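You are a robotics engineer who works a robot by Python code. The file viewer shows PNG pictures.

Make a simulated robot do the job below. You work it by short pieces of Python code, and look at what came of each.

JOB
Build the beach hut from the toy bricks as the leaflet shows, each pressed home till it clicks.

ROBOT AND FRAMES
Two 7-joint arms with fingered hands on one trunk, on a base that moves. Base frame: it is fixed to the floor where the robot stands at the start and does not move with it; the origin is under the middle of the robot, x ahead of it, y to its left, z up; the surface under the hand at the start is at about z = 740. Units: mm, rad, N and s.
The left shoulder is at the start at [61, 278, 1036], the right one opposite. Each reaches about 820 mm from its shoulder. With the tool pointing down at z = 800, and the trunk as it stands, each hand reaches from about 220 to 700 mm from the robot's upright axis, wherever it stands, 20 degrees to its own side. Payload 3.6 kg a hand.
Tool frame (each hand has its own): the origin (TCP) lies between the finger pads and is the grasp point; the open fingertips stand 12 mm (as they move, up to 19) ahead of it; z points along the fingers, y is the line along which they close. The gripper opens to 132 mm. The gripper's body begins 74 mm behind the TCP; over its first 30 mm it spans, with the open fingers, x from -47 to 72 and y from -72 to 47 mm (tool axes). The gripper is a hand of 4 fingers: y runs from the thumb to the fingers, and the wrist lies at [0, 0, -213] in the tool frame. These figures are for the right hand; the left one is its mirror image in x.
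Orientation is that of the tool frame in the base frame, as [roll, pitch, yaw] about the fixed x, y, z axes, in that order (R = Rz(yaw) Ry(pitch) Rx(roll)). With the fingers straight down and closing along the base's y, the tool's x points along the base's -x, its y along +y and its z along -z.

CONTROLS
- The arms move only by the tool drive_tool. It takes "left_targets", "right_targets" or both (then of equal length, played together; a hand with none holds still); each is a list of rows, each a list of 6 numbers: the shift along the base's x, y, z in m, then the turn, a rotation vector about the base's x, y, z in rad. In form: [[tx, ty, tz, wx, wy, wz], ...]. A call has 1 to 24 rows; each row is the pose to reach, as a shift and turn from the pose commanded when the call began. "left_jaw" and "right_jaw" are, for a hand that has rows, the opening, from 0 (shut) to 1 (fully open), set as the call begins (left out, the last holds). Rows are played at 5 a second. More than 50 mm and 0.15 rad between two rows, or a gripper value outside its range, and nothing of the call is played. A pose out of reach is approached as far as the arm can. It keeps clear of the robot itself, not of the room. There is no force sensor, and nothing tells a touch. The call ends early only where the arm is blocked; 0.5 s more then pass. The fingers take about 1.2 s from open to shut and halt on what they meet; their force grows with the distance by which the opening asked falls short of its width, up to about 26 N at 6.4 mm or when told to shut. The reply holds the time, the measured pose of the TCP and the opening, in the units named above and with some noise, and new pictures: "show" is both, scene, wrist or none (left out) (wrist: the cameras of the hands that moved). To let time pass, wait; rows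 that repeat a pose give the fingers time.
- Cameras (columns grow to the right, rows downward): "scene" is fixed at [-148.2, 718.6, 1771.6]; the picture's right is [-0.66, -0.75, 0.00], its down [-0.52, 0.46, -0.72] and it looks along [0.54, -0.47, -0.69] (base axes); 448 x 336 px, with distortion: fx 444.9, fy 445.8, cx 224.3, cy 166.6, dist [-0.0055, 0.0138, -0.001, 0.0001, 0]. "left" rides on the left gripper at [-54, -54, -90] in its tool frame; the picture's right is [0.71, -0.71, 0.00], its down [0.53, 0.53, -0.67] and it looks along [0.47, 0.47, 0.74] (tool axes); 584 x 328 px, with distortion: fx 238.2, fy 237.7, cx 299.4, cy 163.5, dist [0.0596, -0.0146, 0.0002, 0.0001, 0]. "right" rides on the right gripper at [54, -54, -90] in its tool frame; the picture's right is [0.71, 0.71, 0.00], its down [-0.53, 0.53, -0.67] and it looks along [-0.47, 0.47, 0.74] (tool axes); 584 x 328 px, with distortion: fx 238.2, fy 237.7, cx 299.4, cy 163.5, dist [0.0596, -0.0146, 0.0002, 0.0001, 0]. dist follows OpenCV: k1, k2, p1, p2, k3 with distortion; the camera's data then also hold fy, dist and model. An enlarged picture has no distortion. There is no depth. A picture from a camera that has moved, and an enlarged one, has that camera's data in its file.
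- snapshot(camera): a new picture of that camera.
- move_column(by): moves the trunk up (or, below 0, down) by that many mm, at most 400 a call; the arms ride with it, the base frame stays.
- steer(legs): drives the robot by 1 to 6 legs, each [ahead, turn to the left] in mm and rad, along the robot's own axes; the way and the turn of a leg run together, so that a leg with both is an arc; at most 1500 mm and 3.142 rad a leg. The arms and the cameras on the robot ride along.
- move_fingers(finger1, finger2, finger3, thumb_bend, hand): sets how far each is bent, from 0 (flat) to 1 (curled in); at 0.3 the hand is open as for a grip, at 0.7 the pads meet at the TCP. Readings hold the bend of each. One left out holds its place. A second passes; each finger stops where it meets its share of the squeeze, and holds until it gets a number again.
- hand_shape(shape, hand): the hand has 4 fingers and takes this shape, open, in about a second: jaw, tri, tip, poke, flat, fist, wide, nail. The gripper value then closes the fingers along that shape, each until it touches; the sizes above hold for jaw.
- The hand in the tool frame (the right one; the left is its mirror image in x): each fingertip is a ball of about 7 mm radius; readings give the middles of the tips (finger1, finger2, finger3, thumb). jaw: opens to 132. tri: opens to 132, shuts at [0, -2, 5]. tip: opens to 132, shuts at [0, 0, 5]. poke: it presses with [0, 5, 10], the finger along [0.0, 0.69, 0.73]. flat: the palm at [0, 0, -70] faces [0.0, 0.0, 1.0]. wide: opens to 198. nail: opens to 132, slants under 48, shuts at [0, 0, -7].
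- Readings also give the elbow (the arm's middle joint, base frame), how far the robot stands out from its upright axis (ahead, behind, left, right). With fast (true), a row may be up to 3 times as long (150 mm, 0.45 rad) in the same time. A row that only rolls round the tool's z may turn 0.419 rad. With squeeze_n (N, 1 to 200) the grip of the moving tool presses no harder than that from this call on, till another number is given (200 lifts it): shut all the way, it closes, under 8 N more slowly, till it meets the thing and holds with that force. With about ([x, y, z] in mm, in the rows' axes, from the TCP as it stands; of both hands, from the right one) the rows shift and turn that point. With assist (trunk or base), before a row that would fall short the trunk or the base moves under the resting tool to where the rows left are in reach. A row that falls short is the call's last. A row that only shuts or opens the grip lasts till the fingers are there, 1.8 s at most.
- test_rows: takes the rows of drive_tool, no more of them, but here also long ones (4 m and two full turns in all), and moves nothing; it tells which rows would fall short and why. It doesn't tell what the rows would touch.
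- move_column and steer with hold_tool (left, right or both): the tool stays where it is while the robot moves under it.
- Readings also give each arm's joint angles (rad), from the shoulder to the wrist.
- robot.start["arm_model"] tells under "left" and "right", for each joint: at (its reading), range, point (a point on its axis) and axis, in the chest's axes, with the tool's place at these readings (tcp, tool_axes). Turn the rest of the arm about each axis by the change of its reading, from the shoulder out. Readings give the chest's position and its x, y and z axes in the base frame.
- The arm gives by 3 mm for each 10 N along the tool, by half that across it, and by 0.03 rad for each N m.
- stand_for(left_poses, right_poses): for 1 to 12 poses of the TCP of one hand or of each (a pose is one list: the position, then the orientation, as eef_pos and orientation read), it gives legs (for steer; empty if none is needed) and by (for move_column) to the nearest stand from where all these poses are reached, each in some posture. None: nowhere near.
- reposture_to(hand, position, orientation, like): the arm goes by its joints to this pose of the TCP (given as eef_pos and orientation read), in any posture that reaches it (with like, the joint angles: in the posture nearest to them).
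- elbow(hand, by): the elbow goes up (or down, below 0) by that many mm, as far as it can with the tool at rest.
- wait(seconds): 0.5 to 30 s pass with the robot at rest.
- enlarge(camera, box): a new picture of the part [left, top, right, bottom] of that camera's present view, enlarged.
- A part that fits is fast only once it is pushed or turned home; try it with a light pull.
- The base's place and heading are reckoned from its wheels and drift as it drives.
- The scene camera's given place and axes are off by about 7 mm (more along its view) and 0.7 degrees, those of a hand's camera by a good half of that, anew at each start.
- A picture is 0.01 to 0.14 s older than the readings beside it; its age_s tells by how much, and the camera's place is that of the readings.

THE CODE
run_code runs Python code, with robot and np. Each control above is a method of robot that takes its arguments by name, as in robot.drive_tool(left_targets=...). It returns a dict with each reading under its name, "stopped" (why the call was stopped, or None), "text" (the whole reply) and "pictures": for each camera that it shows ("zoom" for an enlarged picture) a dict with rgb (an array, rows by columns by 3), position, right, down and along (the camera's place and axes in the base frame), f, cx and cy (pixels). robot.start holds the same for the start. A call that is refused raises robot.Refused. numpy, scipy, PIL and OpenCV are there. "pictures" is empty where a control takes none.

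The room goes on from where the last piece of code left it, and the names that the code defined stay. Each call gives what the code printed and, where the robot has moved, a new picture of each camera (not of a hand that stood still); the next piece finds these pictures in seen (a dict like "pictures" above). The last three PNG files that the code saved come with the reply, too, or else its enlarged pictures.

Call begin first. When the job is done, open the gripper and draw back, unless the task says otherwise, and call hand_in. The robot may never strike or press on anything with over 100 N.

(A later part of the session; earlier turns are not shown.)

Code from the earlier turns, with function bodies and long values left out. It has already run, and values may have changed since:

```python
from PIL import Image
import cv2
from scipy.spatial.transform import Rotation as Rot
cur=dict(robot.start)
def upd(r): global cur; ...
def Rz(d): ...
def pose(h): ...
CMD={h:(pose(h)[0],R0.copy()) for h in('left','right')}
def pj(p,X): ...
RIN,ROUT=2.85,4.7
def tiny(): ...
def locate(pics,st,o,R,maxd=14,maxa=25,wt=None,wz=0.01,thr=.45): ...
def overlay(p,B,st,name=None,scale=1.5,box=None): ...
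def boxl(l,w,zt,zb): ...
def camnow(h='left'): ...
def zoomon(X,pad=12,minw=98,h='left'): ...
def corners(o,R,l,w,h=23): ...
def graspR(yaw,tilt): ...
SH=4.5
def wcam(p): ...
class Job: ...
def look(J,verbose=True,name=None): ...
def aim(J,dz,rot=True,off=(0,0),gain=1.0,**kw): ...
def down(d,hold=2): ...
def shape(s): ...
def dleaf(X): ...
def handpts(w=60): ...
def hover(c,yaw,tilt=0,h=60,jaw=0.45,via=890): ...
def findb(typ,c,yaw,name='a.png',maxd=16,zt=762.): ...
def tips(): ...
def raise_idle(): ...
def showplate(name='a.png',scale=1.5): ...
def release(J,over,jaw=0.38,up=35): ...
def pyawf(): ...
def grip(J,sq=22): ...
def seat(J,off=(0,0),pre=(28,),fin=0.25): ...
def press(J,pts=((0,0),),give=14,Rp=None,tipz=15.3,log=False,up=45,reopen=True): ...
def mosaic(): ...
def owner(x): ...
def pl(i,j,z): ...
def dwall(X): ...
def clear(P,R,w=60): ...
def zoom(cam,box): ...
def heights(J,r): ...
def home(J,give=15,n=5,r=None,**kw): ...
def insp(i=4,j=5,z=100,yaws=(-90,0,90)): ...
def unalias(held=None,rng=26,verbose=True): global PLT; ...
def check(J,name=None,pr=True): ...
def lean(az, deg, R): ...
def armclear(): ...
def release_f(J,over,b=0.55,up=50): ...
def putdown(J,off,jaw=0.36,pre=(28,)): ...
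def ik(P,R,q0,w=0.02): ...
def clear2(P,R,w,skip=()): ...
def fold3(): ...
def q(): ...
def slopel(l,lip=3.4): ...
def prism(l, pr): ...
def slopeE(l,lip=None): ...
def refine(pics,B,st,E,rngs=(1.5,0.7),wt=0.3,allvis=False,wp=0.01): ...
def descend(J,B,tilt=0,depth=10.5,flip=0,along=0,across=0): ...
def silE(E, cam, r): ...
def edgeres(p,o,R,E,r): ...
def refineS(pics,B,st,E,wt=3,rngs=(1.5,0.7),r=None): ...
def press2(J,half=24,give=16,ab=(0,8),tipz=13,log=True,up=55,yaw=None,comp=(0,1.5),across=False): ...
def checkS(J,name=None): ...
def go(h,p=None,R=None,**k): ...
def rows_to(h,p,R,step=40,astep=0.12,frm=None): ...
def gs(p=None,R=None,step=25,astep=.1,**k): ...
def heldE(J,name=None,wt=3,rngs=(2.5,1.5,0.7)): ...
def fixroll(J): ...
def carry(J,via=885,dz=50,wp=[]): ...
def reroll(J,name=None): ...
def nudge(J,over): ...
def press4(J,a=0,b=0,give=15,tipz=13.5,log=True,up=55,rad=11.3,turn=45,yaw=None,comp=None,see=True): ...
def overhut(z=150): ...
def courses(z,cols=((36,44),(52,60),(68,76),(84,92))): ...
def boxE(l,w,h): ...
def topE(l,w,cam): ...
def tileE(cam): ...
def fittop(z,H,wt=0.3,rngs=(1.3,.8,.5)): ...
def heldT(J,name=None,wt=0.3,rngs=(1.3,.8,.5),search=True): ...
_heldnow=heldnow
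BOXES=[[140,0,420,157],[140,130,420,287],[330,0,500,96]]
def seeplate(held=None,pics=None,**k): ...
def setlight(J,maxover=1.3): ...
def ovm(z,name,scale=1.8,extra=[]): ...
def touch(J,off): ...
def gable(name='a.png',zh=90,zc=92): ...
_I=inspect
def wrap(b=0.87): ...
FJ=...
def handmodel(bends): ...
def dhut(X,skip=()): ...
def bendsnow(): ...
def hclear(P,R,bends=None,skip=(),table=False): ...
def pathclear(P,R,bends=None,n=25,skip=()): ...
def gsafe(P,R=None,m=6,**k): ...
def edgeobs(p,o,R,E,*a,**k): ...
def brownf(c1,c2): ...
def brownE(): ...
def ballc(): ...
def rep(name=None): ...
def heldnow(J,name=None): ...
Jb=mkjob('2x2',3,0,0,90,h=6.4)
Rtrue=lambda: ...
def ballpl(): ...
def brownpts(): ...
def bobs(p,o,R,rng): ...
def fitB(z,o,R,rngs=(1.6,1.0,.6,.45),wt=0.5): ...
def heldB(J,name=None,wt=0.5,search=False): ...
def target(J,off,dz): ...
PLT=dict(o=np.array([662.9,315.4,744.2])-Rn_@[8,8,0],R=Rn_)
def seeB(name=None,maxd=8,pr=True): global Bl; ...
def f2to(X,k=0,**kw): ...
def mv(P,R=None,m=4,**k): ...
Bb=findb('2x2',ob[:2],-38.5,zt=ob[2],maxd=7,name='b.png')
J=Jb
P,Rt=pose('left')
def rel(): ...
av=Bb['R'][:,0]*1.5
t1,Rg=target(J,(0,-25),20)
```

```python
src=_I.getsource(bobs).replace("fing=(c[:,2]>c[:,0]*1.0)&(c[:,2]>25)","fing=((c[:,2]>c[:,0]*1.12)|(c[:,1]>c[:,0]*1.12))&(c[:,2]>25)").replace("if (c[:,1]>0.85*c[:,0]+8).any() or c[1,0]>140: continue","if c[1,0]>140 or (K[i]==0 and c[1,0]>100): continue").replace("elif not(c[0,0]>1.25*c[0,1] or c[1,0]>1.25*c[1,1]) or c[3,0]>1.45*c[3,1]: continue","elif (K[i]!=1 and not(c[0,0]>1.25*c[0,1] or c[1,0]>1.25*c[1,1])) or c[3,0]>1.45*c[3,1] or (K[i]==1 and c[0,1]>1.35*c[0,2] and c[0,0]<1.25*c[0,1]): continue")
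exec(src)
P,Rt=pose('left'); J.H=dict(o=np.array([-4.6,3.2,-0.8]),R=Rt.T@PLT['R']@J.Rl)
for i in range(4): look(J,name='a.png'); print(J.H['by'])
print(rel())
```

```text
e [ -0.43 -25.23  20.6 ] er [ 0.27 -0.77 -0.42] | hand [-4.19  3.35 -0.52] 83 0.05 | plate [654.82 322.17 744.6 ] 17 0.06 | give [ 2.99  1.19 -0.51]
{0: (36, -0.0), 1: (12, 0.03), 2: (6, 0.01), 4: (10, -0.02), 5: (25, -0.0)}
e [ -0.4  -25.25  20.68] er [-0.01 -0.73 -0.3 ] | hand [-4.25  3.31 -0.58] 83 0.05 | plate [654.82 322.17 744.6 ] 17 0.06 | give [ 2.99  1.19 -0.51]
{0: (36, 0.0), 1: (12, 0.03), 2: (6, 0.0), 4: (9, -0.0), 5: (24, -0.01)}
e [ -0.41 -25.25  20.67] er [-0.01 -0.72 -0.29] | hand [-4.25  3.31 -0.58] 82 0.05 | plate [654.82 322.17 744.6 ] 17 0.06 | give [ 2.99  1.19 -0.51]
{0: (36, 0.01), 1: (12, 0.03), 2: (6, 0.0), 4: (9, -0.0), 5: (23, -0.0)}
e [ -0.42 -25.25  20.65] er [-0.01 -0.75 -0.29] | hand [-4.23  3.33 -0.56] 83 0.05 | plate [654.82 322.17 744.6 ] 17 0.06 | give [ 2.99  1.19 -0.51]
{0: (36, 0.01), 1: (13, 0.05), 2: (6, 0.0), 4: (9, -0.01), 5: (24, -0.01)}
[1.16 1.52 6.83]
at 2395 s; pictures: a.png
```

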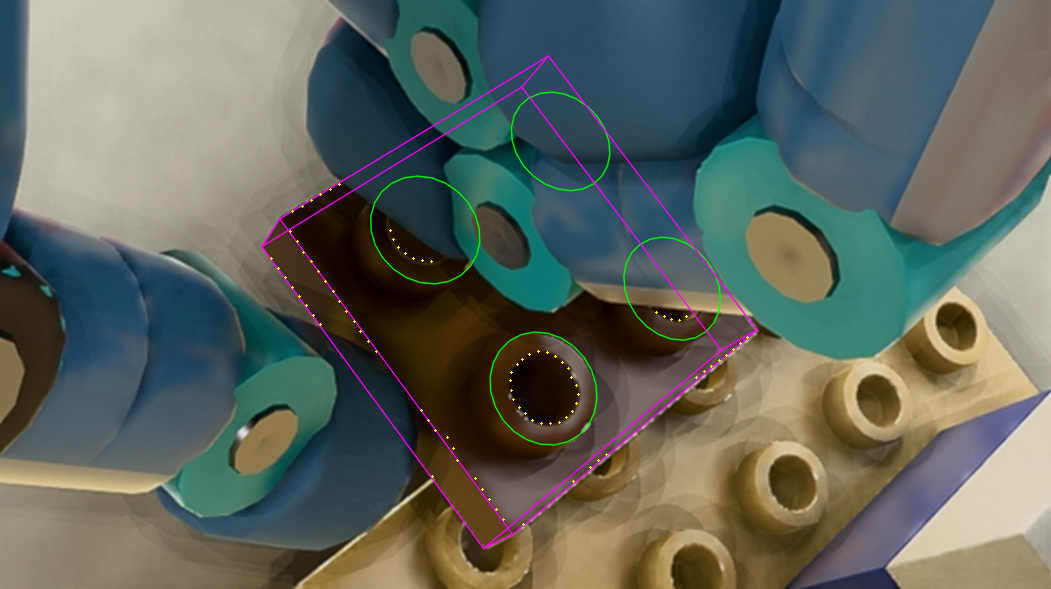

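```python
Hfix=dict(o=np.array([-4.27,3.3,-0.59]),R=J.H['R'].copy())
_heldB=heldB
def heldnow(J,name=None):
    if getattr(J,'lean',False):
        J.H=dict(getattr(J,'Hprior',J.H)); return heldB(J,name,wt=1.5)
    return _heldnow(J,name)
J.Hprior=Hfix
aim(J,15,off=(0,-10),step=5); look(J); print(hclear(*pose('left')))
aim(J,12,off=(0,-3),step=3); look(J); print(hclear(*pose('left')))
aim(J,10.5,off=(0,-.7),step=2); look(J)
for i in range(3):
    aim(J,10,off=(0,-.1),gain=.8,rot=np.abs(J.er[2])>.4); look(J)
    if np.abs(J.e[:2]).max()<.35: break
look(J,name='a.png'); print(ballpl())
```

```text
e [ 0.74 -9.87 14.22] er [ 0.26 -0.49 -0.29] | hand [-4.14  3.4  -0.44] 72 0.05 | plate [654.55 321.85 744.11] 14 0.09 | give [ 2.77  0.09 -1.7 ]
((18.5, 'th'), (120.3, 'cam'))
e [ 0.65 -3.11 12.66] er [0.32 0.45 0.17] | hand [-4.15  3.37 -0.49] 92 0.02 | plate [653.21 322.51 744.44] 10 0.09 | give [ 1.32  0.08 -0.68]
((11.5, 'th'), (118.0, 'cam'))
e [-0.8  -1.13 10.96] er [ 0.34  0.54 -0.02] | hand [-4.11  3.4  -0.44] 92 0.03 | plate [653.37 321.2  742.87] 9 0.12 | give [ 0.94 -0.52 -1.67]
e [-0.84 -1.11  9.89] er [ 0.29  0.7  -0.  ] | hand [-4.12  3.41 -0.43] 91 0.03 | plate [655.17 322.01 743.53] 9 0.13 | give [ 1.94  0.96 -1.31]
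e [ 0.33 -1.17  9.03] er [ 0.34  0.52 -0.  ] | hand [-4.11  3.4  -0.43] 89 0.03 | plate [657.42 321.55 743.59] 8 0.09 | give [ 3.37  0.07 -2.3 ]
e [ 0.56 -1.16 10.16] er [ 0.18  0.26 -0.04] | hand [-4.11  3.39 -0.44] 88 0.03 | plate [656.5  321.01 743.72] 8 0.09 | give [ 1.61 -0.85 -1.78]
e [ 0.55 -1.17 10.15] er [ 0.14  0.26 -0.01] | hand [-4.1   3.39 -0.43] 90 0.04 | plate [656.5  321.01 743.72] 8 0.09 | give [ 1.61 -0.85 -1.78]
[array([45.87, 13.94, 14.47]), array([86.51, 14.24, 14.71])]
at 2401 s; pictures: scene, left, a.png
```

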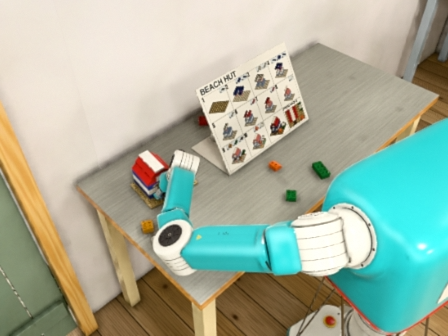

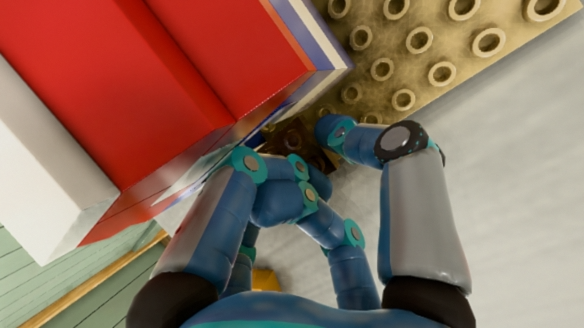

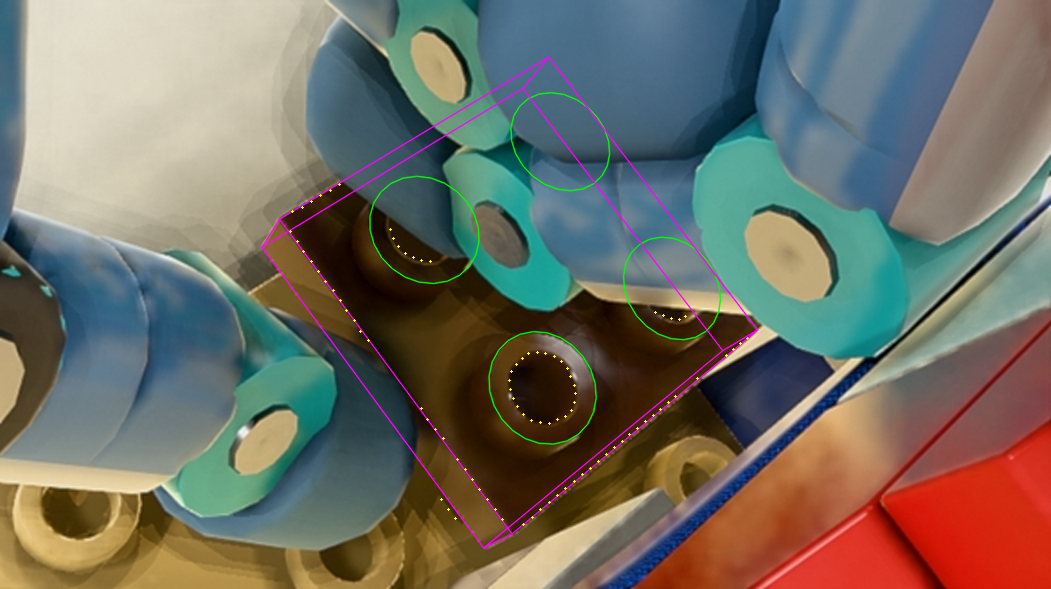

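```python
def hutover(z,name,scale=1.8,ids=None,extra=None):
    im=cv2.resize(z['rgb'].astype('u1'),None,fx=scale,fy=scale,interpolation=cv2.INTER_CUBIC); im=(255*(im/255.)**.7).astype('u1')
    def dr(L,c):
        L=np.array(L,float); cv2.polylines(im,[np.round(((pj(z,PLT['o']+L@PLT['R'].T)+.5)*scale-.5)*16).astype('i4')],False,c,1,cv2.LINE_AA,4)
    for x0,x1 in((16,48),(80,112)):
        dr([(x0,32,0),(x1,32,0),(x1,32,38.4),(x0,32,38.4),(x0,32,0)],(0,255,0)); dr([(x0,32,19.2),(x1,32,19.2)],(0,255,0))
    dr([(48,32,0),(48,64,0)],(0,255,0)); dr([(112,32,0),(112,96,0)],(0,255,0)); dr([(112,32,19.2),(112,96,19.2)],(0,255,0)); dr([(30,0,0),(150,0,0)],(255,0,255))
    a=np.linspace(0,2*np.pi,25)
    for i in range(2,10):
        for j in range(0,4): dr(np.c_[i*16+8+RIN*np.cos(a),j*16+8+RIN*np.sin(a),0*a+4.5],(255,0,255)) if (j<2 and i not in(3,4)) or (j>=2 and (i>6 or i in(3,4))) else None
    if extra is not None: dr(extra,(255,255,0))
    Image.fromarray(im[::-1,::-1]).save(name)
z=wcam(zoom('left',[230,60,390,150])); hutover(z,'a.png')
print(PLT['R'].T@(camnow()['position']-PLT['o']),hclear(*pose('left')),PLT['n'],np.degrees(Rot.from_matrix(PLT['R']).as_euler('xyz')))
print([ (tuple(s[:2])) for _,ss,_ in PLT['obs'] for s in ss.astype(int).tolist()])
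r_=robot.enlarge(camera='scene',box=[130,140,210,200]); Image.fromarray(r_['pictures']['zoom']['rgb'].astype('u1')).resize((896,672)).save('b.png')
```

```text
[128.    20.48 121.96] ((9.6, 'th'), (116.3, 'cam')) 8 [  0.03   0.03 -92.92]
[(104, 24), (120, 8), (120, 24), (120, 40), (120, 24), (120, 40), (136, 8), (136, 24)]
at 2401 s; pictures: a.png, b.png
```

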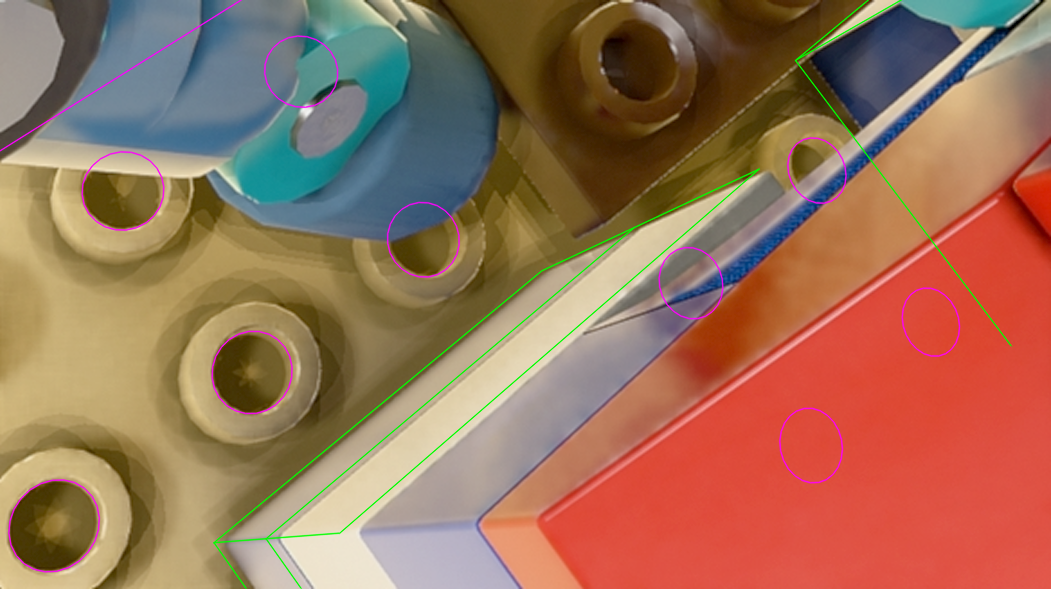

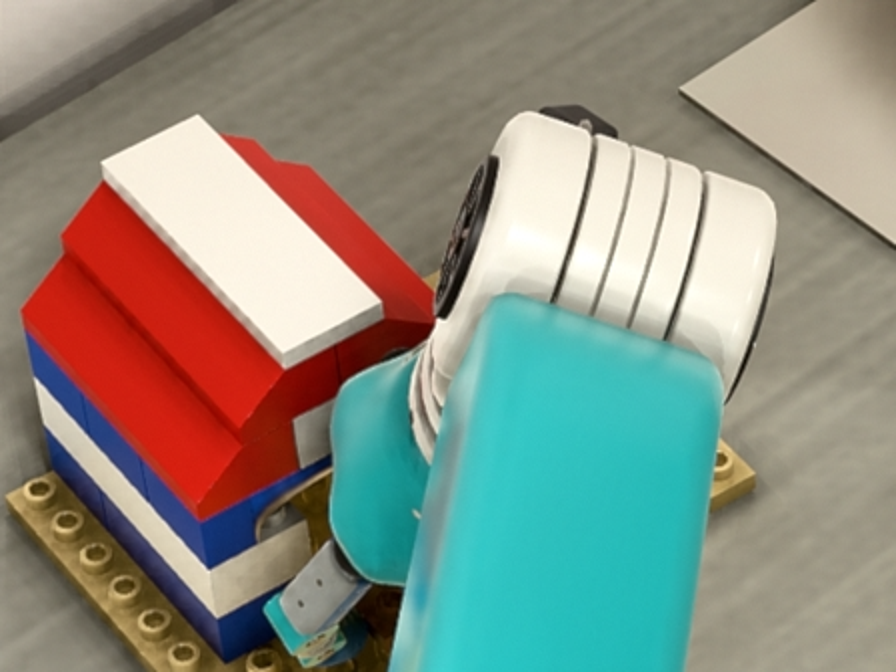

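```python
FJ[9]=[30.7,-35,7.5,-19,-11.2,-16]; FJ[8]=[32,-32,14,-13,-6.5,-6]; FJ[10]=[20,-34,-12,-22,-17,-39]
BOXES0=BOXES; BOXES=[[260,40,440,141],[330,0,500,96],[420,0,584,92]]
dR=graspR(pyawf(),-31.3)@graspR(pyawf(),-28).T; P,Rt=pose('left'); ub=P+Rt@J.H['o']-[0,0,8]
go('left',CMD['left'][0]+(dR-np.eye(3))@(P-ub)+[-.5,0,0.5],dR@CMD['left'][1],hold=3,verbose=False); look(J); print(hclear(*pose('left')))
def yawfix(J):
    if abs(J.er[2])>.35:
        P,Rt=pose('left'); dR=Rz(-J.er[2]*.8); go('left',CMD['left'][0]+(dR-np.eye(3))@(P-J.ob),dR@CMD['left'][1],hold=1,verbose=False)
def stepto(J,z,g=.7,off=(0,0)):
    d=-PLT['R']@np.r_[(J.e[:2]-off)*g,0]+[0,0,np.clip(z-J.e[2],-1,1)]; go('left',CMD['left'][0]+d,hold=2,verbose=False); look(J)
for i in range(4):
    yawfix(J); stepto(J,10)
    if np.abs(J.e[:2]).max()<.3: break
for zz_ in (9,8.3,7.6,7):
    e0=J.e[2]; stepto(J,zz_); print(ballpl())
    if J.e[2]>e0-0.15 and zz_<9: break
```

```text
e [ 0.27 -1.27 11.05] er [ 2.91  0.45 -0.08] | hand [-4.17  3.35 -0.52] 87 0.03 | plate [656.46 321.05 743.5 ] 9 0.06 | give [ 2.02 -0.46 -1.58]
((3.1, 'f1'), (117.8, 'cam'))
e [ 0.19 -0.94 10.16] er [ 2.92  0.49 -0.05] | hand [-4.17  3.35 -0.52] 81 0.04 | plate [656.5  320.98 743.41] 9 0.07 | give [ 1.52 -0.61 -1.58]
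e [ 0.21  0.08 10.5 ] er [2.73 0.45 0.12] | hand [-4.14  3.35 -0.5 ] 81 0.03 | plate [656.44 323.05 742.63] 9 0.06 | give [ 1.86  1.29 -1.82]
e [-0.48  0.05  9.08] er [ 2.82  0.31 -0.  ] | hand [-4.11  3.54 -0.49] 76 0.03 | plate [657.65 321.23 743.72] 9 0.06 | give [ 3.11 -0.16 -1.12]
[array([44.98, 15.03, 13.33]), array([85.62, 15.29, 13.5 ])]
e [ 0.24 -0.13  7.86] er [ 3.24 -3.95 -0.62] | hand [-3.71  4.23  0.21] 68 0.03 | plate [657.76 322.74 744.48] 9 0.06 | give [ 2.96  1.08 -0.04]
[array([44.09, 14.39, 12.49]), array([86.24, 15.04, 13.02])]
e [-1.43 -0.3   6.4 ] er [  6.77 -17.58  -0.78] | hand [-2.3   3.75  3.26] 60 0.04 | plate [657.43 317.33 743.48] 12 0.08 | give [2.36 0.31 0.72]
[array([43.58, 12.88, 14.82]), array([85.17, 14.58, 11.88])]
e [-2.58 -0.97  8.56] er [3.07 4.   0.98] | hand [-4.18  2.79  0.12] 92 0.03 | plate [656.99 318.52 742.76] 10 0.07 | give [ 1.49  0.62 -1.69]
[array([42.74, 14.18, 13.3 ]), array([83.02, 13.81, 11.5 ])]
at 2407 s; pictures: scene, 4225_zoom.png, 4226_zoom.png, 4227_zoom.png
```

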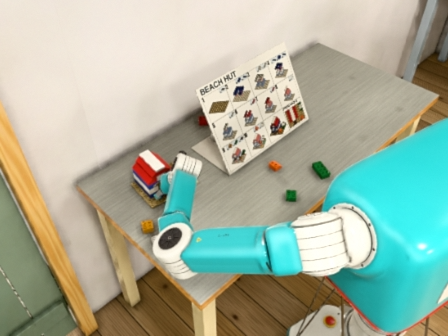

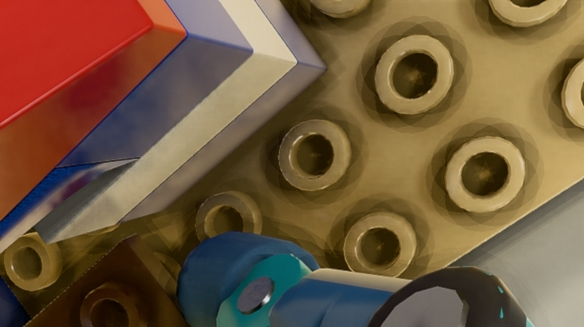

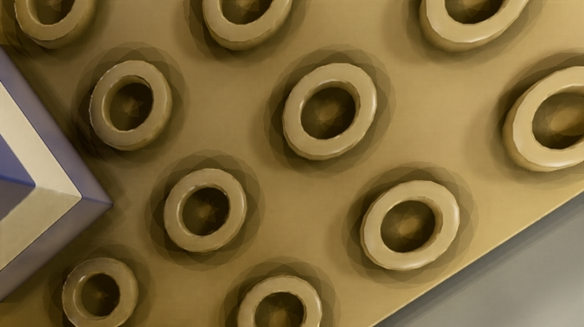

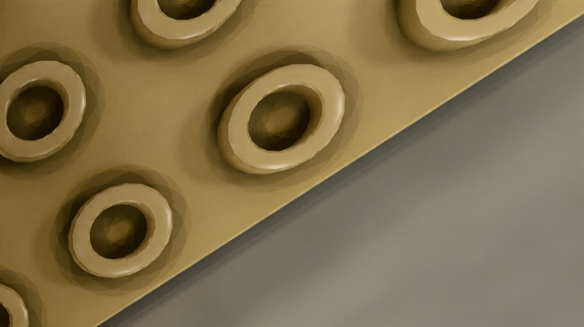

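```python
go('left',CMD['left'][0]+[0,0,2.2],hold=3,verbose=False); tips(); J.Hprior=dict(J.H); look(J,name='a.png'); J.Hprior=dict(J.H); look(J,name='a.png'); print(ballpl(),J.H['by'])
```

```text
w 17.9 [0.85, 0.64, 1.0, 0.59] [[11.1, -0.5, -15.2], [0.1, 17.6, 3.4], [-16.9, -0.2, -39.1], [-0.1, -23.8, 5.7]]
e [ 1.48 -0.79  9.53] er [ 7.18 -3.57  1.1 ] | hand [-3.03  0.12 -0.22] 63 0.05 | plate [656.9  318.37 743.23] 9 0.07 | give [ 1.99  0.52 -2.09]
e [ 1.41 -0.77  9.48] er [ 7.52 -3.17  1.09] | hand [-2.99  0.11 -0.2 ] 60 0.03 | plate [656.93 318.38 743.24] 9 0.07 | give [ 1.99  0.52 -2.09]
[array([47.19, 12.68, 16.26]), array([88.46, 14.85, 12.82])] {0: (12, 0.02), 1: (21, -0.0), 2: (11, -0.03), 3: (2, 0.07), 4: (23, -0.0), 5: (5, 0.29)}
at 2408 s; pictures: scene, left, a.png
```

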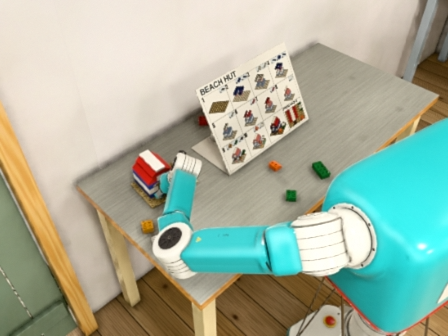

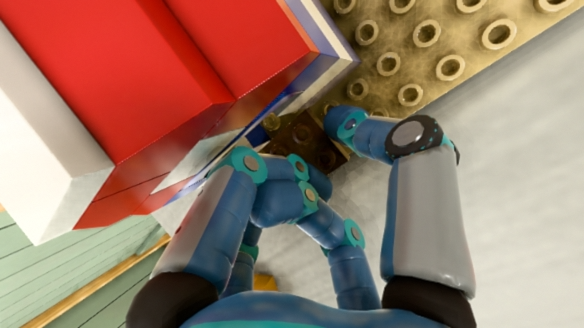

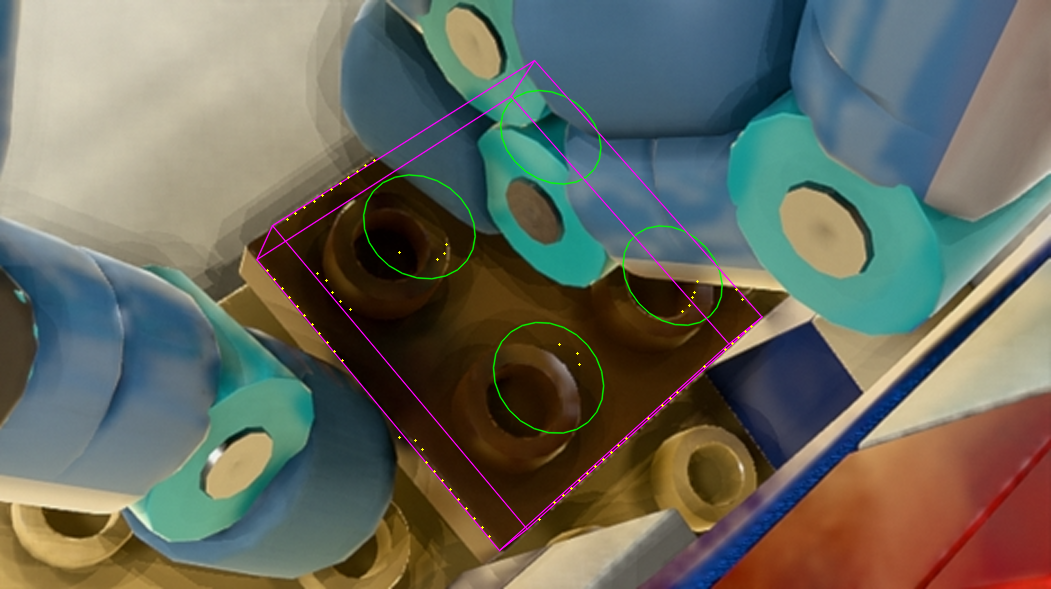

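```python
J.H=dict(o=np.array([-3.2,-2.6,-0.3]),R=Hfix['R']); heldB(J,search=True,wt=.3); heldB(J,wt=.3); J.Hprior=dict(J.H); look(J,name='a.png'); print(J.H['by'],J.H['dr'],rel())
```

```text
e [ 2.95 -0.97 10.78] er [6.75 5.43 1.99] | hand [-3.64 -3.01 -1.45] 112 0.05 | plate [656.93 318.38 743.24] 9 0.07 | give [ 1.99  0.52 -2.09]
{0: (58, 0.0), 1: (22, 0.01), 2: (13, 0.01), 3: (2, 0.15), 5: (24, 0.05)} 2.0701440498690435e-05 [ 0.01 -0.16  7.02]
at 2408 s; pictures: a.png
```

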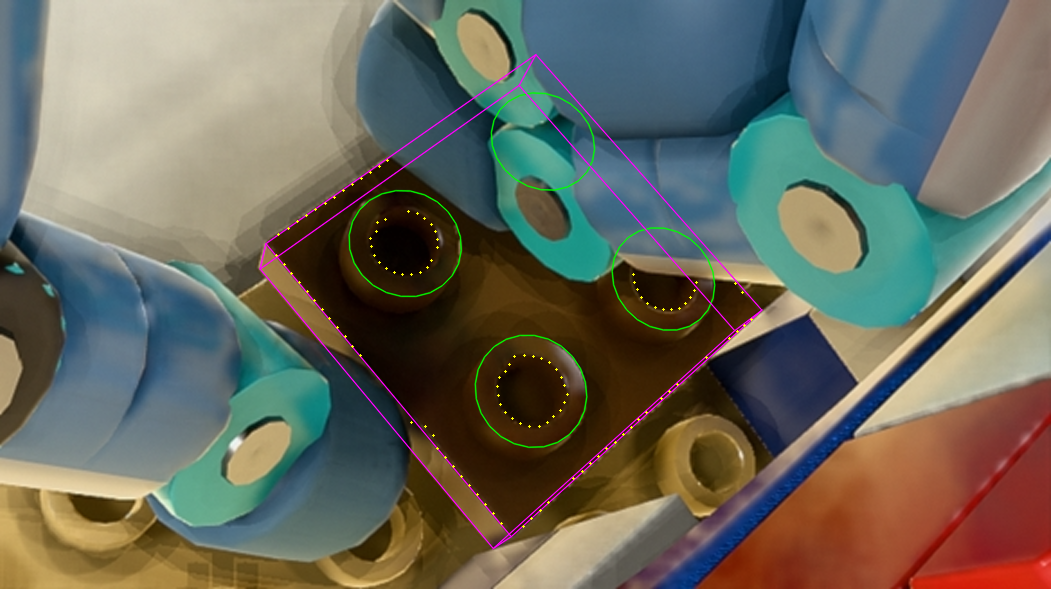

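```python
def look2(name=None):
    for k in range(2):
        H=heldB(J,wt=.5,search=(k==0 and True)); J.Hprior=dict(H)
    look(J,name=name)
def rotfix(J,ax=(0,1,1),g=.9):
    w=-np.radians(J.er)*np.array(ax)*g; dR=Rot.from_rotvec(PLT['R']@w).as_matrix(); P,Rt=pose('left'); ub=J.ob-J.Rb[:,2]*J.top
    Pn=CMD['left'][0]+(dR-np.eye(3))@(P-ub); c=hclear(P+(dR-np.eye(3))@(P-ub),dR@Rt); print(c); assert c[0][0]>1.5
    go('left',Pn,dR@CMD['left'][1],hold=2,verbose=False)
go('left',CMD['left'][0]+[-1,0,2.5],hold=3,verbose=False); tips(); look2(); print(ballpl())
rotfix(J); look2(); print(ballpl())
for i in range(3):
    d=-PLT['R']@np.r_[(J.e[:2]-[0,-.6])*.8,0]; go('left',CMD['left'][0]+d,hold=2,verbose=False); look2()
    if np.abs(J.e[:2]-[0,-.6]).max()<.6: break
look2('a.png'); print(ballpl(),hclear(*pose('left'))); tips()
```

```text
w 14.8 [0.85, 0.61, 1.0, 0.61] [[11.1, -0.5, -15.2], [0.7, 22.3, 5.0], [-16.9, -0.2, -39.1], [0.0, -20.1, 5.0]]
e [ 1.04 -1.88 13.27] er [5.92 2.11 0.11] | hand [-3.85 -0.31 -0.79] 58 0.04 | plate [656.15 318.48 743.85] 11 0.07 | give [ 1.09  0.52 -1.09]
[array([42.6 , 11.7 , 17.64]), array([84.97, 13.06, 16.43])]
((4.0, 'f1'), (122.0, 'cam'))
e [-2.02 -1.78 13.66] er [5.63 0.07 0.11] | hand [-3.85  2.2  -0.6 ] 96 0.03 | plate [656.74 318.45 742.17] 12 0.16 | give [ 1.78  1.24 -1.78]
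[array([41.82, 11.81, 17.65]), array([84.73, 12.34, 18.48])]
e [ 0.05 -0.56 11.95] er [ 5.73 -0.3   0.18] | hand [-3.83  2.22 -0.56] 89 0.04 | plate [657.   317.43 744.42] 9 0.07 | give [ 2.09 -0.41 -1.7 ]
e [ 0.06 -0.56 11.97] er [ 5.75 -0.3   0.17] | hand [-3.84  2.21 -0.57] 91 0.04 | plate [657.   317.43 744.42] 9 0.07 | give [ 2.09 -0.41 -1.7 ]
[array([43.9 , 13.04, 15.79]), array([86.8 , 13.56, 17.02])] ((3.2, 'f1'), (119.2, 'cam'))
w 14.8 [0.85, 0.61, 1.0, 0.61] [[11.1, -0.5, -15.2], [0.7, 22.3, 5.0], [-16.9, -0.2, -39.1], [0.2, -20.6, 3.6]]
at 2411 s; pictures: scene, left, a.png
```

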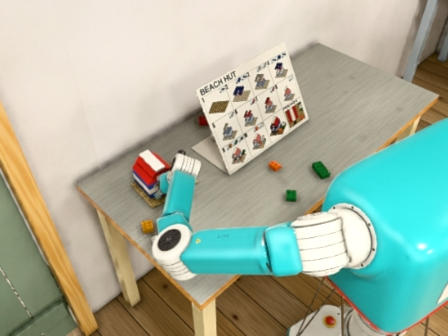

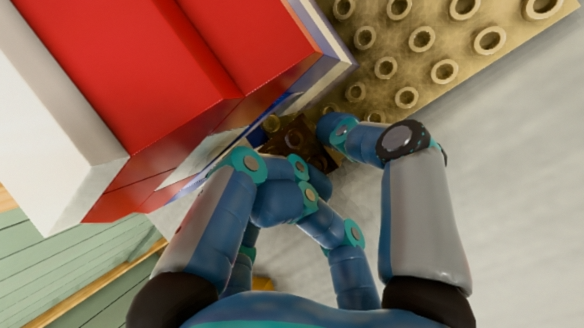

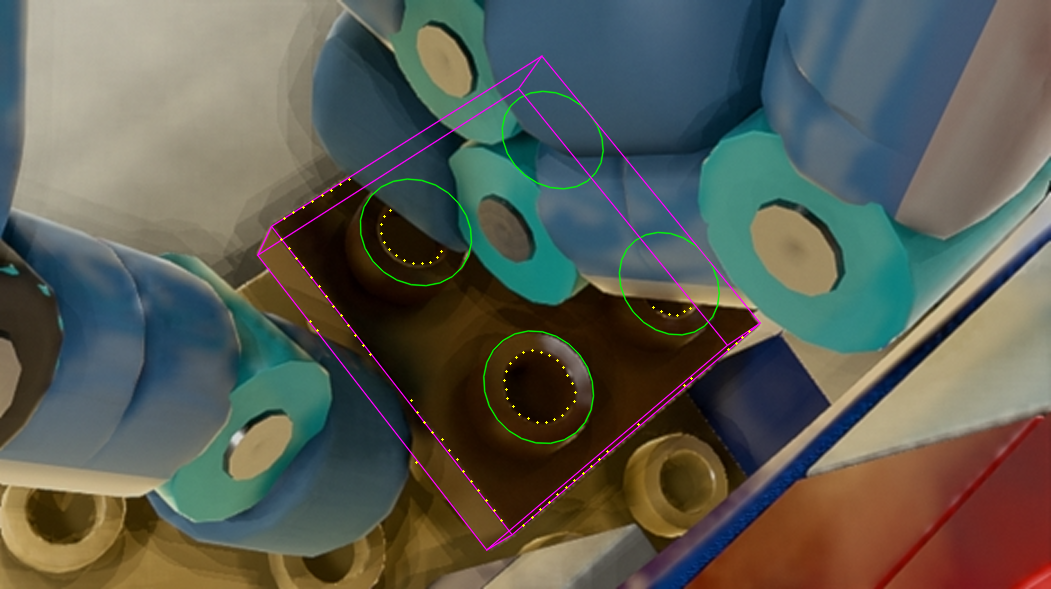

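```python
for i in range(6):
    d=-PLT['R']@np.r_[(J.e[:2]-[0,-.05])*.7,0]+[0,0,np.clip(10.1-J.e[2],-1,.6)*.8]; go('left',CMD['left'][0]+d,hold=2,verbose=False); look2()
    if np.abs(J.e[:2]-[0,-.05]).max()<.3 and J.e[2]<10.7: break
print(ballpl())
if np.abs(J.e[:2]).max()<.5 and J.e[2]<11:
    upd(robot.move_fingers(hand='left',finger2=0.585,thumb_bend=0.585)); tips()
    upd(robot.move_fingers(hand='left',finger2=0.55,thumb_bend=0.55)); tips()
    seeplate(); P,Rt=pose('left'); J.H=dict(o=Rt.T@(PLT['o']+PLT['R']@(J.ol+[0,0,4])-P),R=Rt.T@PLT['R']@J.Rl); look2('a.png'); print(J.H['by'])
```

```text
e [-0.13 -0.5  12.31] er [ 5.67 -0.15  0.19] | hand [-3.83  2.22 -0.56] 87 0.04 | plate [656.94 317.43 744.01] 10 0.17 | give [ 1.74 -0.24 -0.8 ]
e [-0.2  -0.04 11.03] er [ 5.48 -0.29  0.34] | hand [-3.81  2.24 -0.52] 90 0.04 | plate [657.63 319.12 744.27] 9 0.09 | give [ 2.63  1.56 -1.1 ]
e [-0.   -0.07 11.08] er [ 5.44 -0.38  0.37] | hand [-3.8   2.24 -0.51] 90 0.04 | plate [657.65 319.11 744.22] 9 0.08 | give [ 2.64  1.5  -0.35]
e [-0.28  0.29  9.78] er [ 5.26 -0.1   0.38] | hand [-3.81  2.23 -0.52] 87 0.03 | plate [655.95 317.79 743.71] 9 0.08 | give [ 1.33  0.41 -1.37]
e [0.06 0.32 9.93] er [ 5.25 -0.27  0.37] | hand [-3.79  2.25 -0.49] 87 0.04 | plate [655.87 317.8  743.73] 9 0.07 | give [ 1.57  0.29 -1.43]
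e [ 0.37 -0.6  10.04] er [ 5.45 -0.08  0.18] | hand [-3.81  2.24 -0.52] 88 0.04 | plate [656.95 316.9  743.66] 9 0.06 | give [ 1.93 -0.96 -1.56]
[array([44.26, 13.02, 13.97]), array([87.17, 13.55, 15.13])]
at 2415 s; pictures: scene, 4313_zoom.png, 4314_zoom.png, 4315_zoom.png
```

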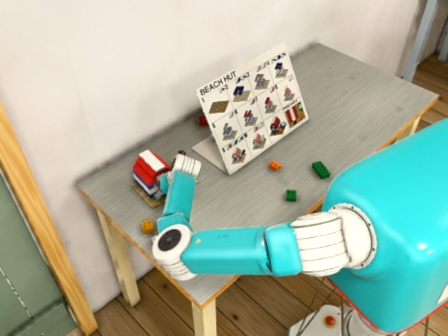

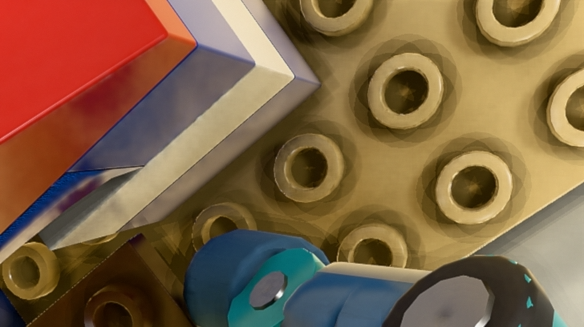

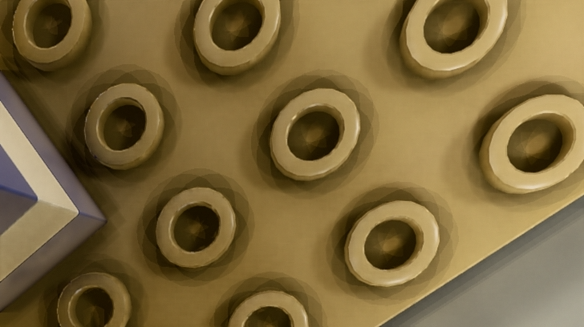

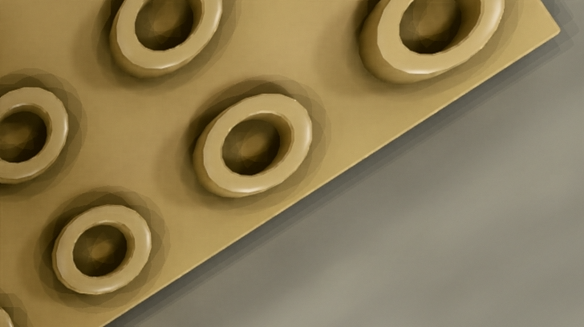

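```python
tg=np.array([0,.15]); ok=False
for i in range(10):
    d=-PLT['R']@np.r_[(J.e[:2]-tg)*.55,0]+[0,0,np.clip(10.0-J.e[2],-1,.6)*.5]; go('left',CMD['left'][0]+d,hold=2,verbose=False); look2()
    if np.abs(J.e[:2]-tg).max()<.3 and J.e[2]<10.7: ok=True; break
print(ballpl())
if ok:
    upd(robot.move_fingers(hand='left',finger2=0.585,thumb_bend=0.585)); tips()
    upd(robot.move_fingers(hand='left',finger2=0.55,thumb_bend=0.55)); tips()
    seeplate(); P,Rt=pose('left'); J.H=dict(o=Rt.T@(PLT['o']+PLT['R']@(J.ol+[0,0,4])-P),R=Rt.T@PLT['R']@J.Rl); look2('a.png'); print(J.H['by'])
else: tiny()
```

```text
e [ 0.19 -0.57 10.1 ] er [ 5.39 -0.02  0.21] | hand [-3.83  2.23 -0.54] 87 0.04 | plate [657.01 316.92 743.62] 9 0.07 | give [ 1.61 -0.94 -1.54]
e [-1.14 -0.19  9.52] er [5.34 0.28 0.15] | hand [-3.85  2.21 -0.58] 84 0.04 | plate [655.86 318.89 743.41] 10 0.13 | give [ 0.51  2.27 -2.19]
e [-0.38  0.18  9.87] er [5.09 0.2  0.44] | hand [-3.84  2.23 -0.59] 84 0.03 | plate [657.79 318.14 743.59] 9 0.07 | give [ 2.64  1.3  -2.03]
e [-0.13  0.2   9.9 ] er [5.11 0.17 0.42] | hand [-3.83  2.23 -0.58] 86 0.03 | plate [657.76 318.17 743.56] 9 0.07 | give [ 2.67  1.31 -2.1 ]
[array([43.8 , 13.91, 13.77]), array([86.71, 14.44, 14.92])]
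w 20.4 [0.85, 0.58, 1.0, 0.58] [[11.1, -0.5, -15.2], [-0.1, 26.1, 6.5], [-16.9, -0.2, -39.1], [-0.1, -27.2, 5.0]]
w 24.0 [0.85, 0.55, 1.0, 0.55] [[11.1, -0.5, -15.2], [0.3, 31.1, 6.4], [-16.9, -0.2, -39.1], [-0.4, -31.5, 5.4]]
e [ 0.82 -0.06  3.71] er [-0.64  1.28 -1.25] | hand [-1.44  0.93  5.02] 118 0.03 | plate [657.9  318.21 743.72] 8 0.05 | give [ 2.67  1.41 -2.1 ]
{0: (71, 0.0), 1: (16, 0.01), 2: (11, 0.02), 3: (6, 0.08), 5: (30, -0.0)}
at 2420 s; pictures: scene, left, a.png
```

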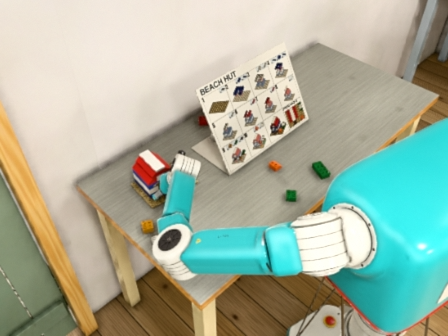

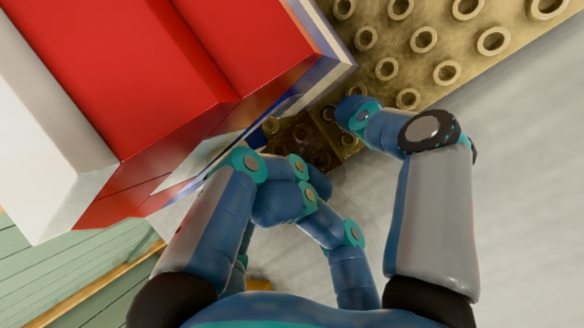

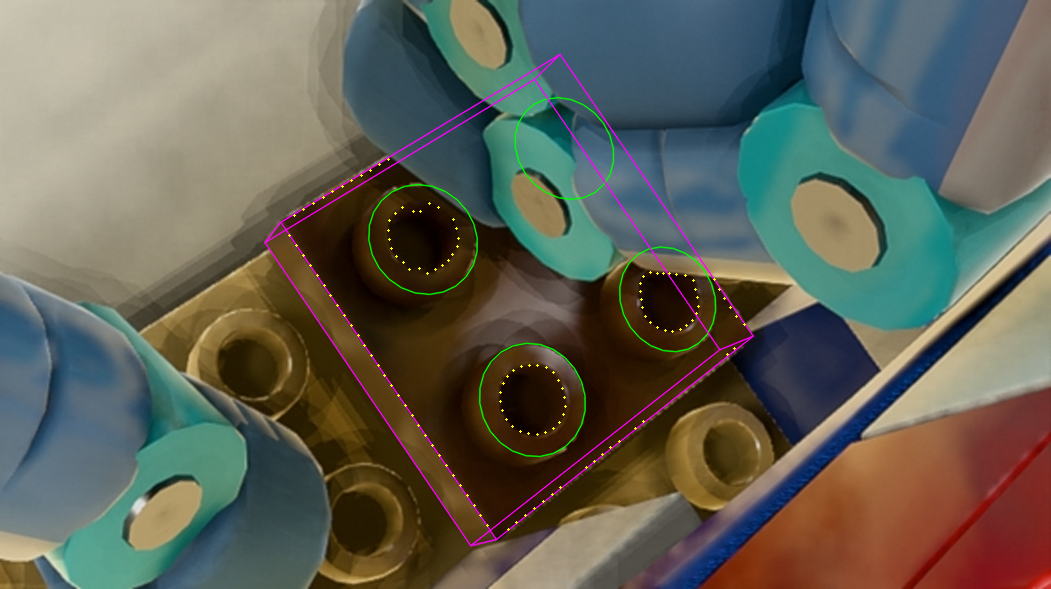

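```python
BOXES=BOXES0
go('left',CMD['left'][0]+[0,0,6],hold=1,verbose=False,step=3); gsafe(CMD['left'][0]+[-14,0,8],m=1,hold=3)
def chk(name='a.png'):
    held=(PLT['o']+PLT['R']@(J.ol+[0,0,3.5]),PLT['R']@J.Rl,32,32,11); ms=mosaic(); seeplate(held=held,pics=ms); seeplate(held=held,pics=ms)
    o=PLT['o']+PLT['R']@(J.ol+[0,0,chk.z]); R=PLT['R']@J.Rl; z=wcam(zoomon(corners(o,R,36,36,11),pad=6)); B=locate([z],J.st,o,R,5,5,wt=.1); F=fitB(z,B['o'],B['R'],rngs=(.8,.5),wt=.1)
    for G in (B,F):
        e=PLT['R'].T@(G['o']-G['R'][:,2]*10.9-PLT['o'])-(J.ol-[0,0,10.9]); er=np.degrees(Rot.from_matrix(PLT['R'].T@G['R']@J.Rl.T).as_rotvec()); print('e',e,'er',er,'n',G['n'],'plate',PLT['o'],'%.1f'%pyawf(),PLT['n'],'%.2f'%PLT['rms'])
    chk.z=e[2]
    if name: overlay(z,dict(o=PLT['o']+PLT['R']@(J.ol+[0,0,e[2]]),R=R),J.st,name,scale=1.7,box=boxl(31.7,31.7,-SH,-SH-6.4))
    return e,er
chk.z=3.7; chk()
gsafe(CMD['left'][0]+[-8,12,0],graspR(pyawf(),-20),m=1,hold=3); chk('b.png')
```

```text
e [ 2.01 -0.58  5.46] er [-2.79 -0.32 -1.62] n 4 plate [657.32 317.51 743.6 ] -2.3 7 0.09
e [0.85 0.24 3.39] er [-0.05  1.24 -1.33] n 132 plate [657.32 317.51 743.6 ] -2.3 7 0.09
e [ 1.74 -0.08  4.74] er [-0.54  0.12 -1.35] n 4 plate [655.75 318.38 743.02] -2.3 8 0.17
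e [1.01 0.34 3.35] er [ 1.25  1.02 -1.61] n 160 plate [655.75 318.38 743.02] -2.3 8 0.17
at 2423 s; pictures: scene, left, a.png, b.png
```

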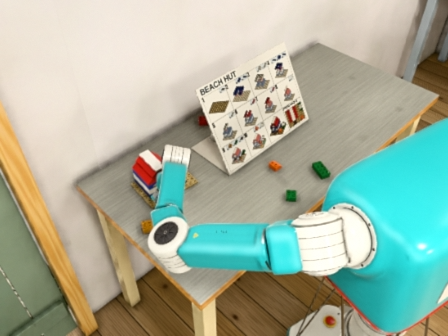

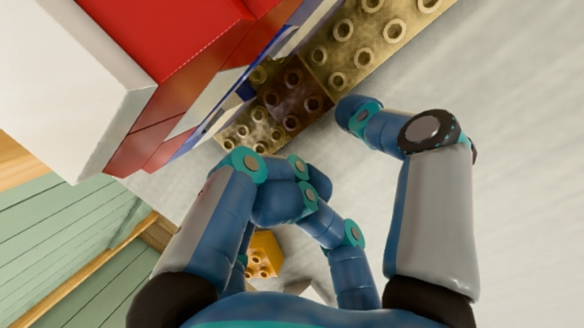

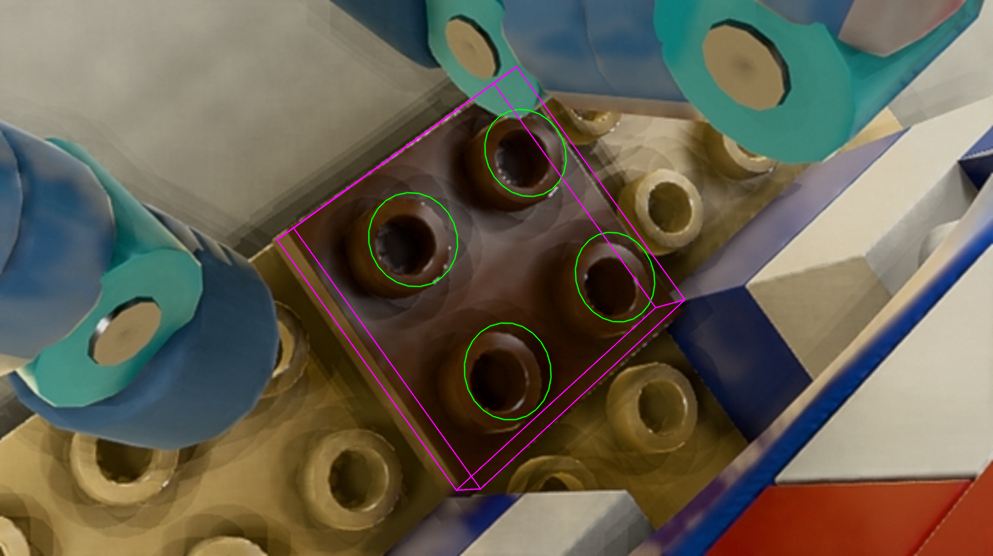

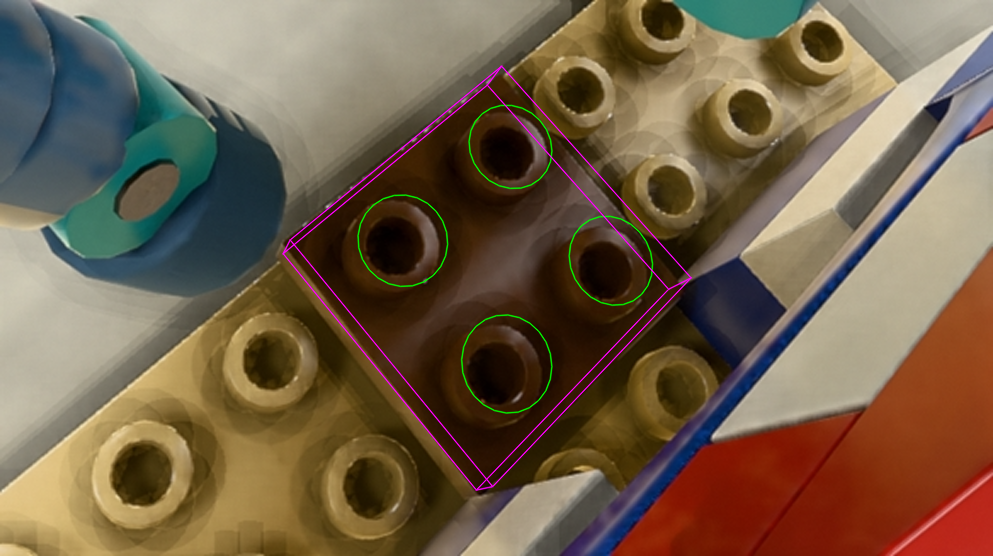

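```python
BN=[None]; upd(robot.move_fingers(hand='left',finger2=0.53,thumb_bend=0.615)); upd(robot.move_fingers(hand='left',finger2=0.53,thumb_bend=0.615)); tips()
gsafe(None or CMD['left'][0],graspR(pyawf(),-38),m=1,hold=2)
f2to([90.5,8,24],k=1); seeplate(); print(f2to([90.5,17.5,18],k=1)); seeplate(); print(f2to([90,17.5,15.2],k=1))
def lookloose(name=None,e=(1.2,0,4.2)):
    BX=[[240,40,420,141],[330,0,500,96],[420,0,584,92]]
    seeplate(held=(PLT['o']+PLT['R']@(J.ol+[0,0,4]),PLT['R']@J.Rl,32,32,11),pics=[wcam(zoom('left',b)) for b in BX])
    P,Rt=pose('left'); J.H=dict(o=Rt.T@(PLT['o']+PLT['R']@(J.ol+e)-P),R=Rt.T@PLT['R']@J.Rl); H=heldB(J,name,wt=.5,search=True); ob=P+Rt@H['o']; Rb=Rt@H['R']
    J.e=PLT['R'].T@(ob-Rb[:,2]*J.top-PLT['o'])-(J.ol-[0,0,J.top]); J.er=np.degrees(Rot.from_matrix(PLT['R'].T@Rb@J.Rl.T).as_rotvec())
    print('e',J.e,'er',J.er,'n',H['n'],'| plate',PLT['o'],PLT['n'],'| thumb',ballpl()[1])
lookloose('a.png'); e00=J.e.copy()
for i in range(7):
    go('left',CMD['left'][0]-PLT['R'][:,0]*0.8,hold=2,verbose=False); lookloose('a.png',J.e)
    if J.e[0]<e00[0]-0.5 or abs(J.er[1])>4: break
```

```text
w 16.7 [0.85, 0.53, 1.0, 0.61] [[11.1, -0.5, -15.2], [0.2, 34.8, 6.1], [-16.9, -0.2, -39.1], [-0.2, -22.2, 4.6]]
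((6.7, 'f1'), (121.2, 'cam'))
((6.9, 'f1'), (120.6, 'cam'))
e [-0.93  0.04  3.02] er [-0.72  0.45  0.28] n 89 | plate [656.64 317.51 744.61] 12 | thumb [87.01 17.83 15.54]
e [-0.91  0.08  3.01] er [-0.57  0.32  0.27] n 90 | plate [656.77 317.69 744.35] 12 | thumb [86.59 17.92 14.47]
e [-1.11  0.08  3.09] er [-0.58  1.34  0.31] n 91 | plate [657.45 317.08 743.34] 11 | thumb [86.09 17.51 14.73]
e [-0.9   0.12  2.91] er [-0.49  0.31  0.22] n 96 | plate [658.03 318.65 744.08] 11 | thumb [86.04 18.51 15.73]
e [-0.95  0.12  2.89] er [-0.59  0.29  0.21] n 99 | plate [658.02 318.68 744.07] 11 | thumb [85.97 18.41 15.65]
e [-0.88  0.14  2.91] er [-0.4   0.12  0.14] n 96 | plate [657.99 318.64 744.11] 10 | thumb [85.54 18.12 15.85]
e [-0.94  0.09  3.01] er [-0.36  0.36  0.24] n 78 | plate [658.27 323.18 744.6 ] 12 | thumb [85.26 16.88 15.54]
e [-0.92  0.1   3.14] er [-0.27  0.51  0.27] n 90 | plate [660.09 321.14 743.1 ] 13 | thumb [87.12 18.39 15.08]
at 2437 s; pictures: scene, left, a.png
```

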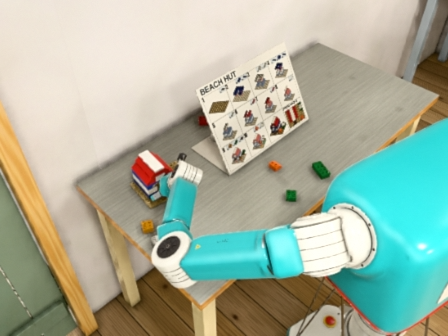

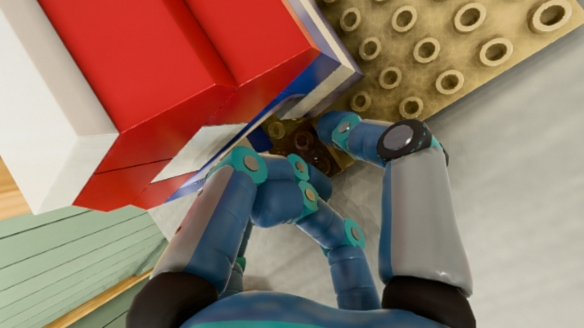

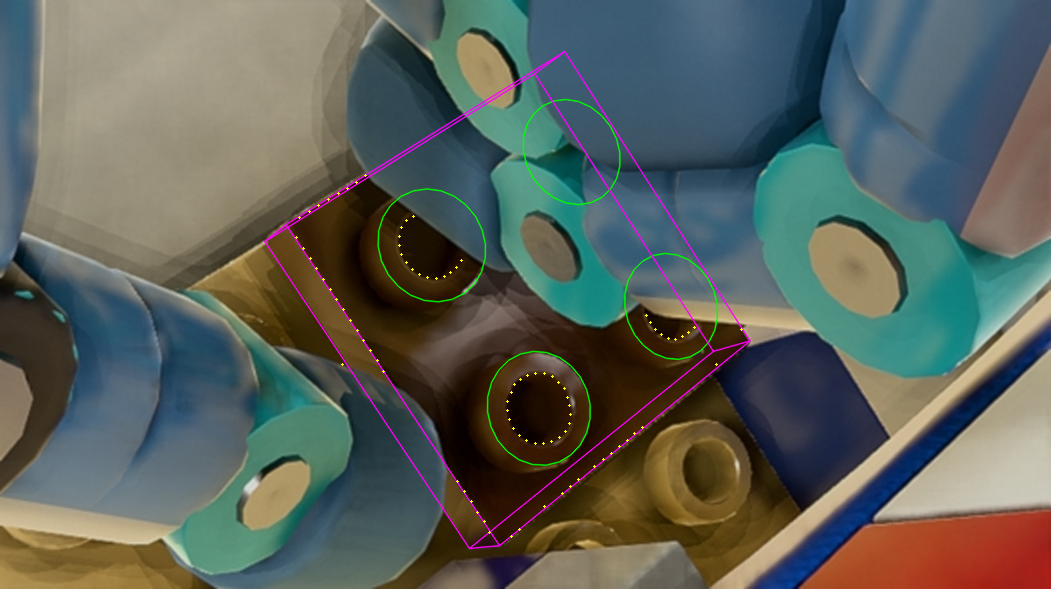

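```python
go('left',CMD['left'][0]+PLT['R'][:,0]*5+[0,0,2],hold=1,verbose=False,step=3); go('left',CMD['left'][0]+[-3,0,10],hold=1,verbose=False,step=4)
upd(robot.move_fingers(hand='left',finger2=0.4,thumb_bend=0.4))
Rg=graspR(pyawf(),-18); gsafe(pl(4,1,30)-PLT['R'][:,1]*28+PLT['R'][:,0]*-10,Rg,m=1,hold=3)
upd(robot.move_fingers(hand='left',finger1=0.5)); 
chk.z=3.4; chk('a.png')
Rg=graspR(pyawf()-45,-8); print(gsafe(pl(4,1,30)-PLT['R'][:,1]*50,Rg,m=1,hold=3)); chk('b.png')
```

```text
e [-0.09  0.39  3.77] er [ 1.26 -0.49 -0.33] n 4 plate [657.93 323.66 746.11] -3.1 6 0.10
e [-0.76  0.33  2.6 ] er [ 0.91  0.15 -0.26] n 142 plate [657.93 323.66 746.11] -3.1 6 0.10
((8.7, 'f1'), (129.0, 'cam'))
e [ 0.16 -0.15  3.77] er [-0.48 -0.88  0.1 ] n 3 plate [656.99 321.53 743.89] -3.2 7 0.11
e [0.11 0.   3.83] er [-0.04 -0.93  0.06] n 73 plate [656.99 321.53 743.89] -3.2 7 0.11
at 2447 s; pictures: scene, left, a.png, b.png
```

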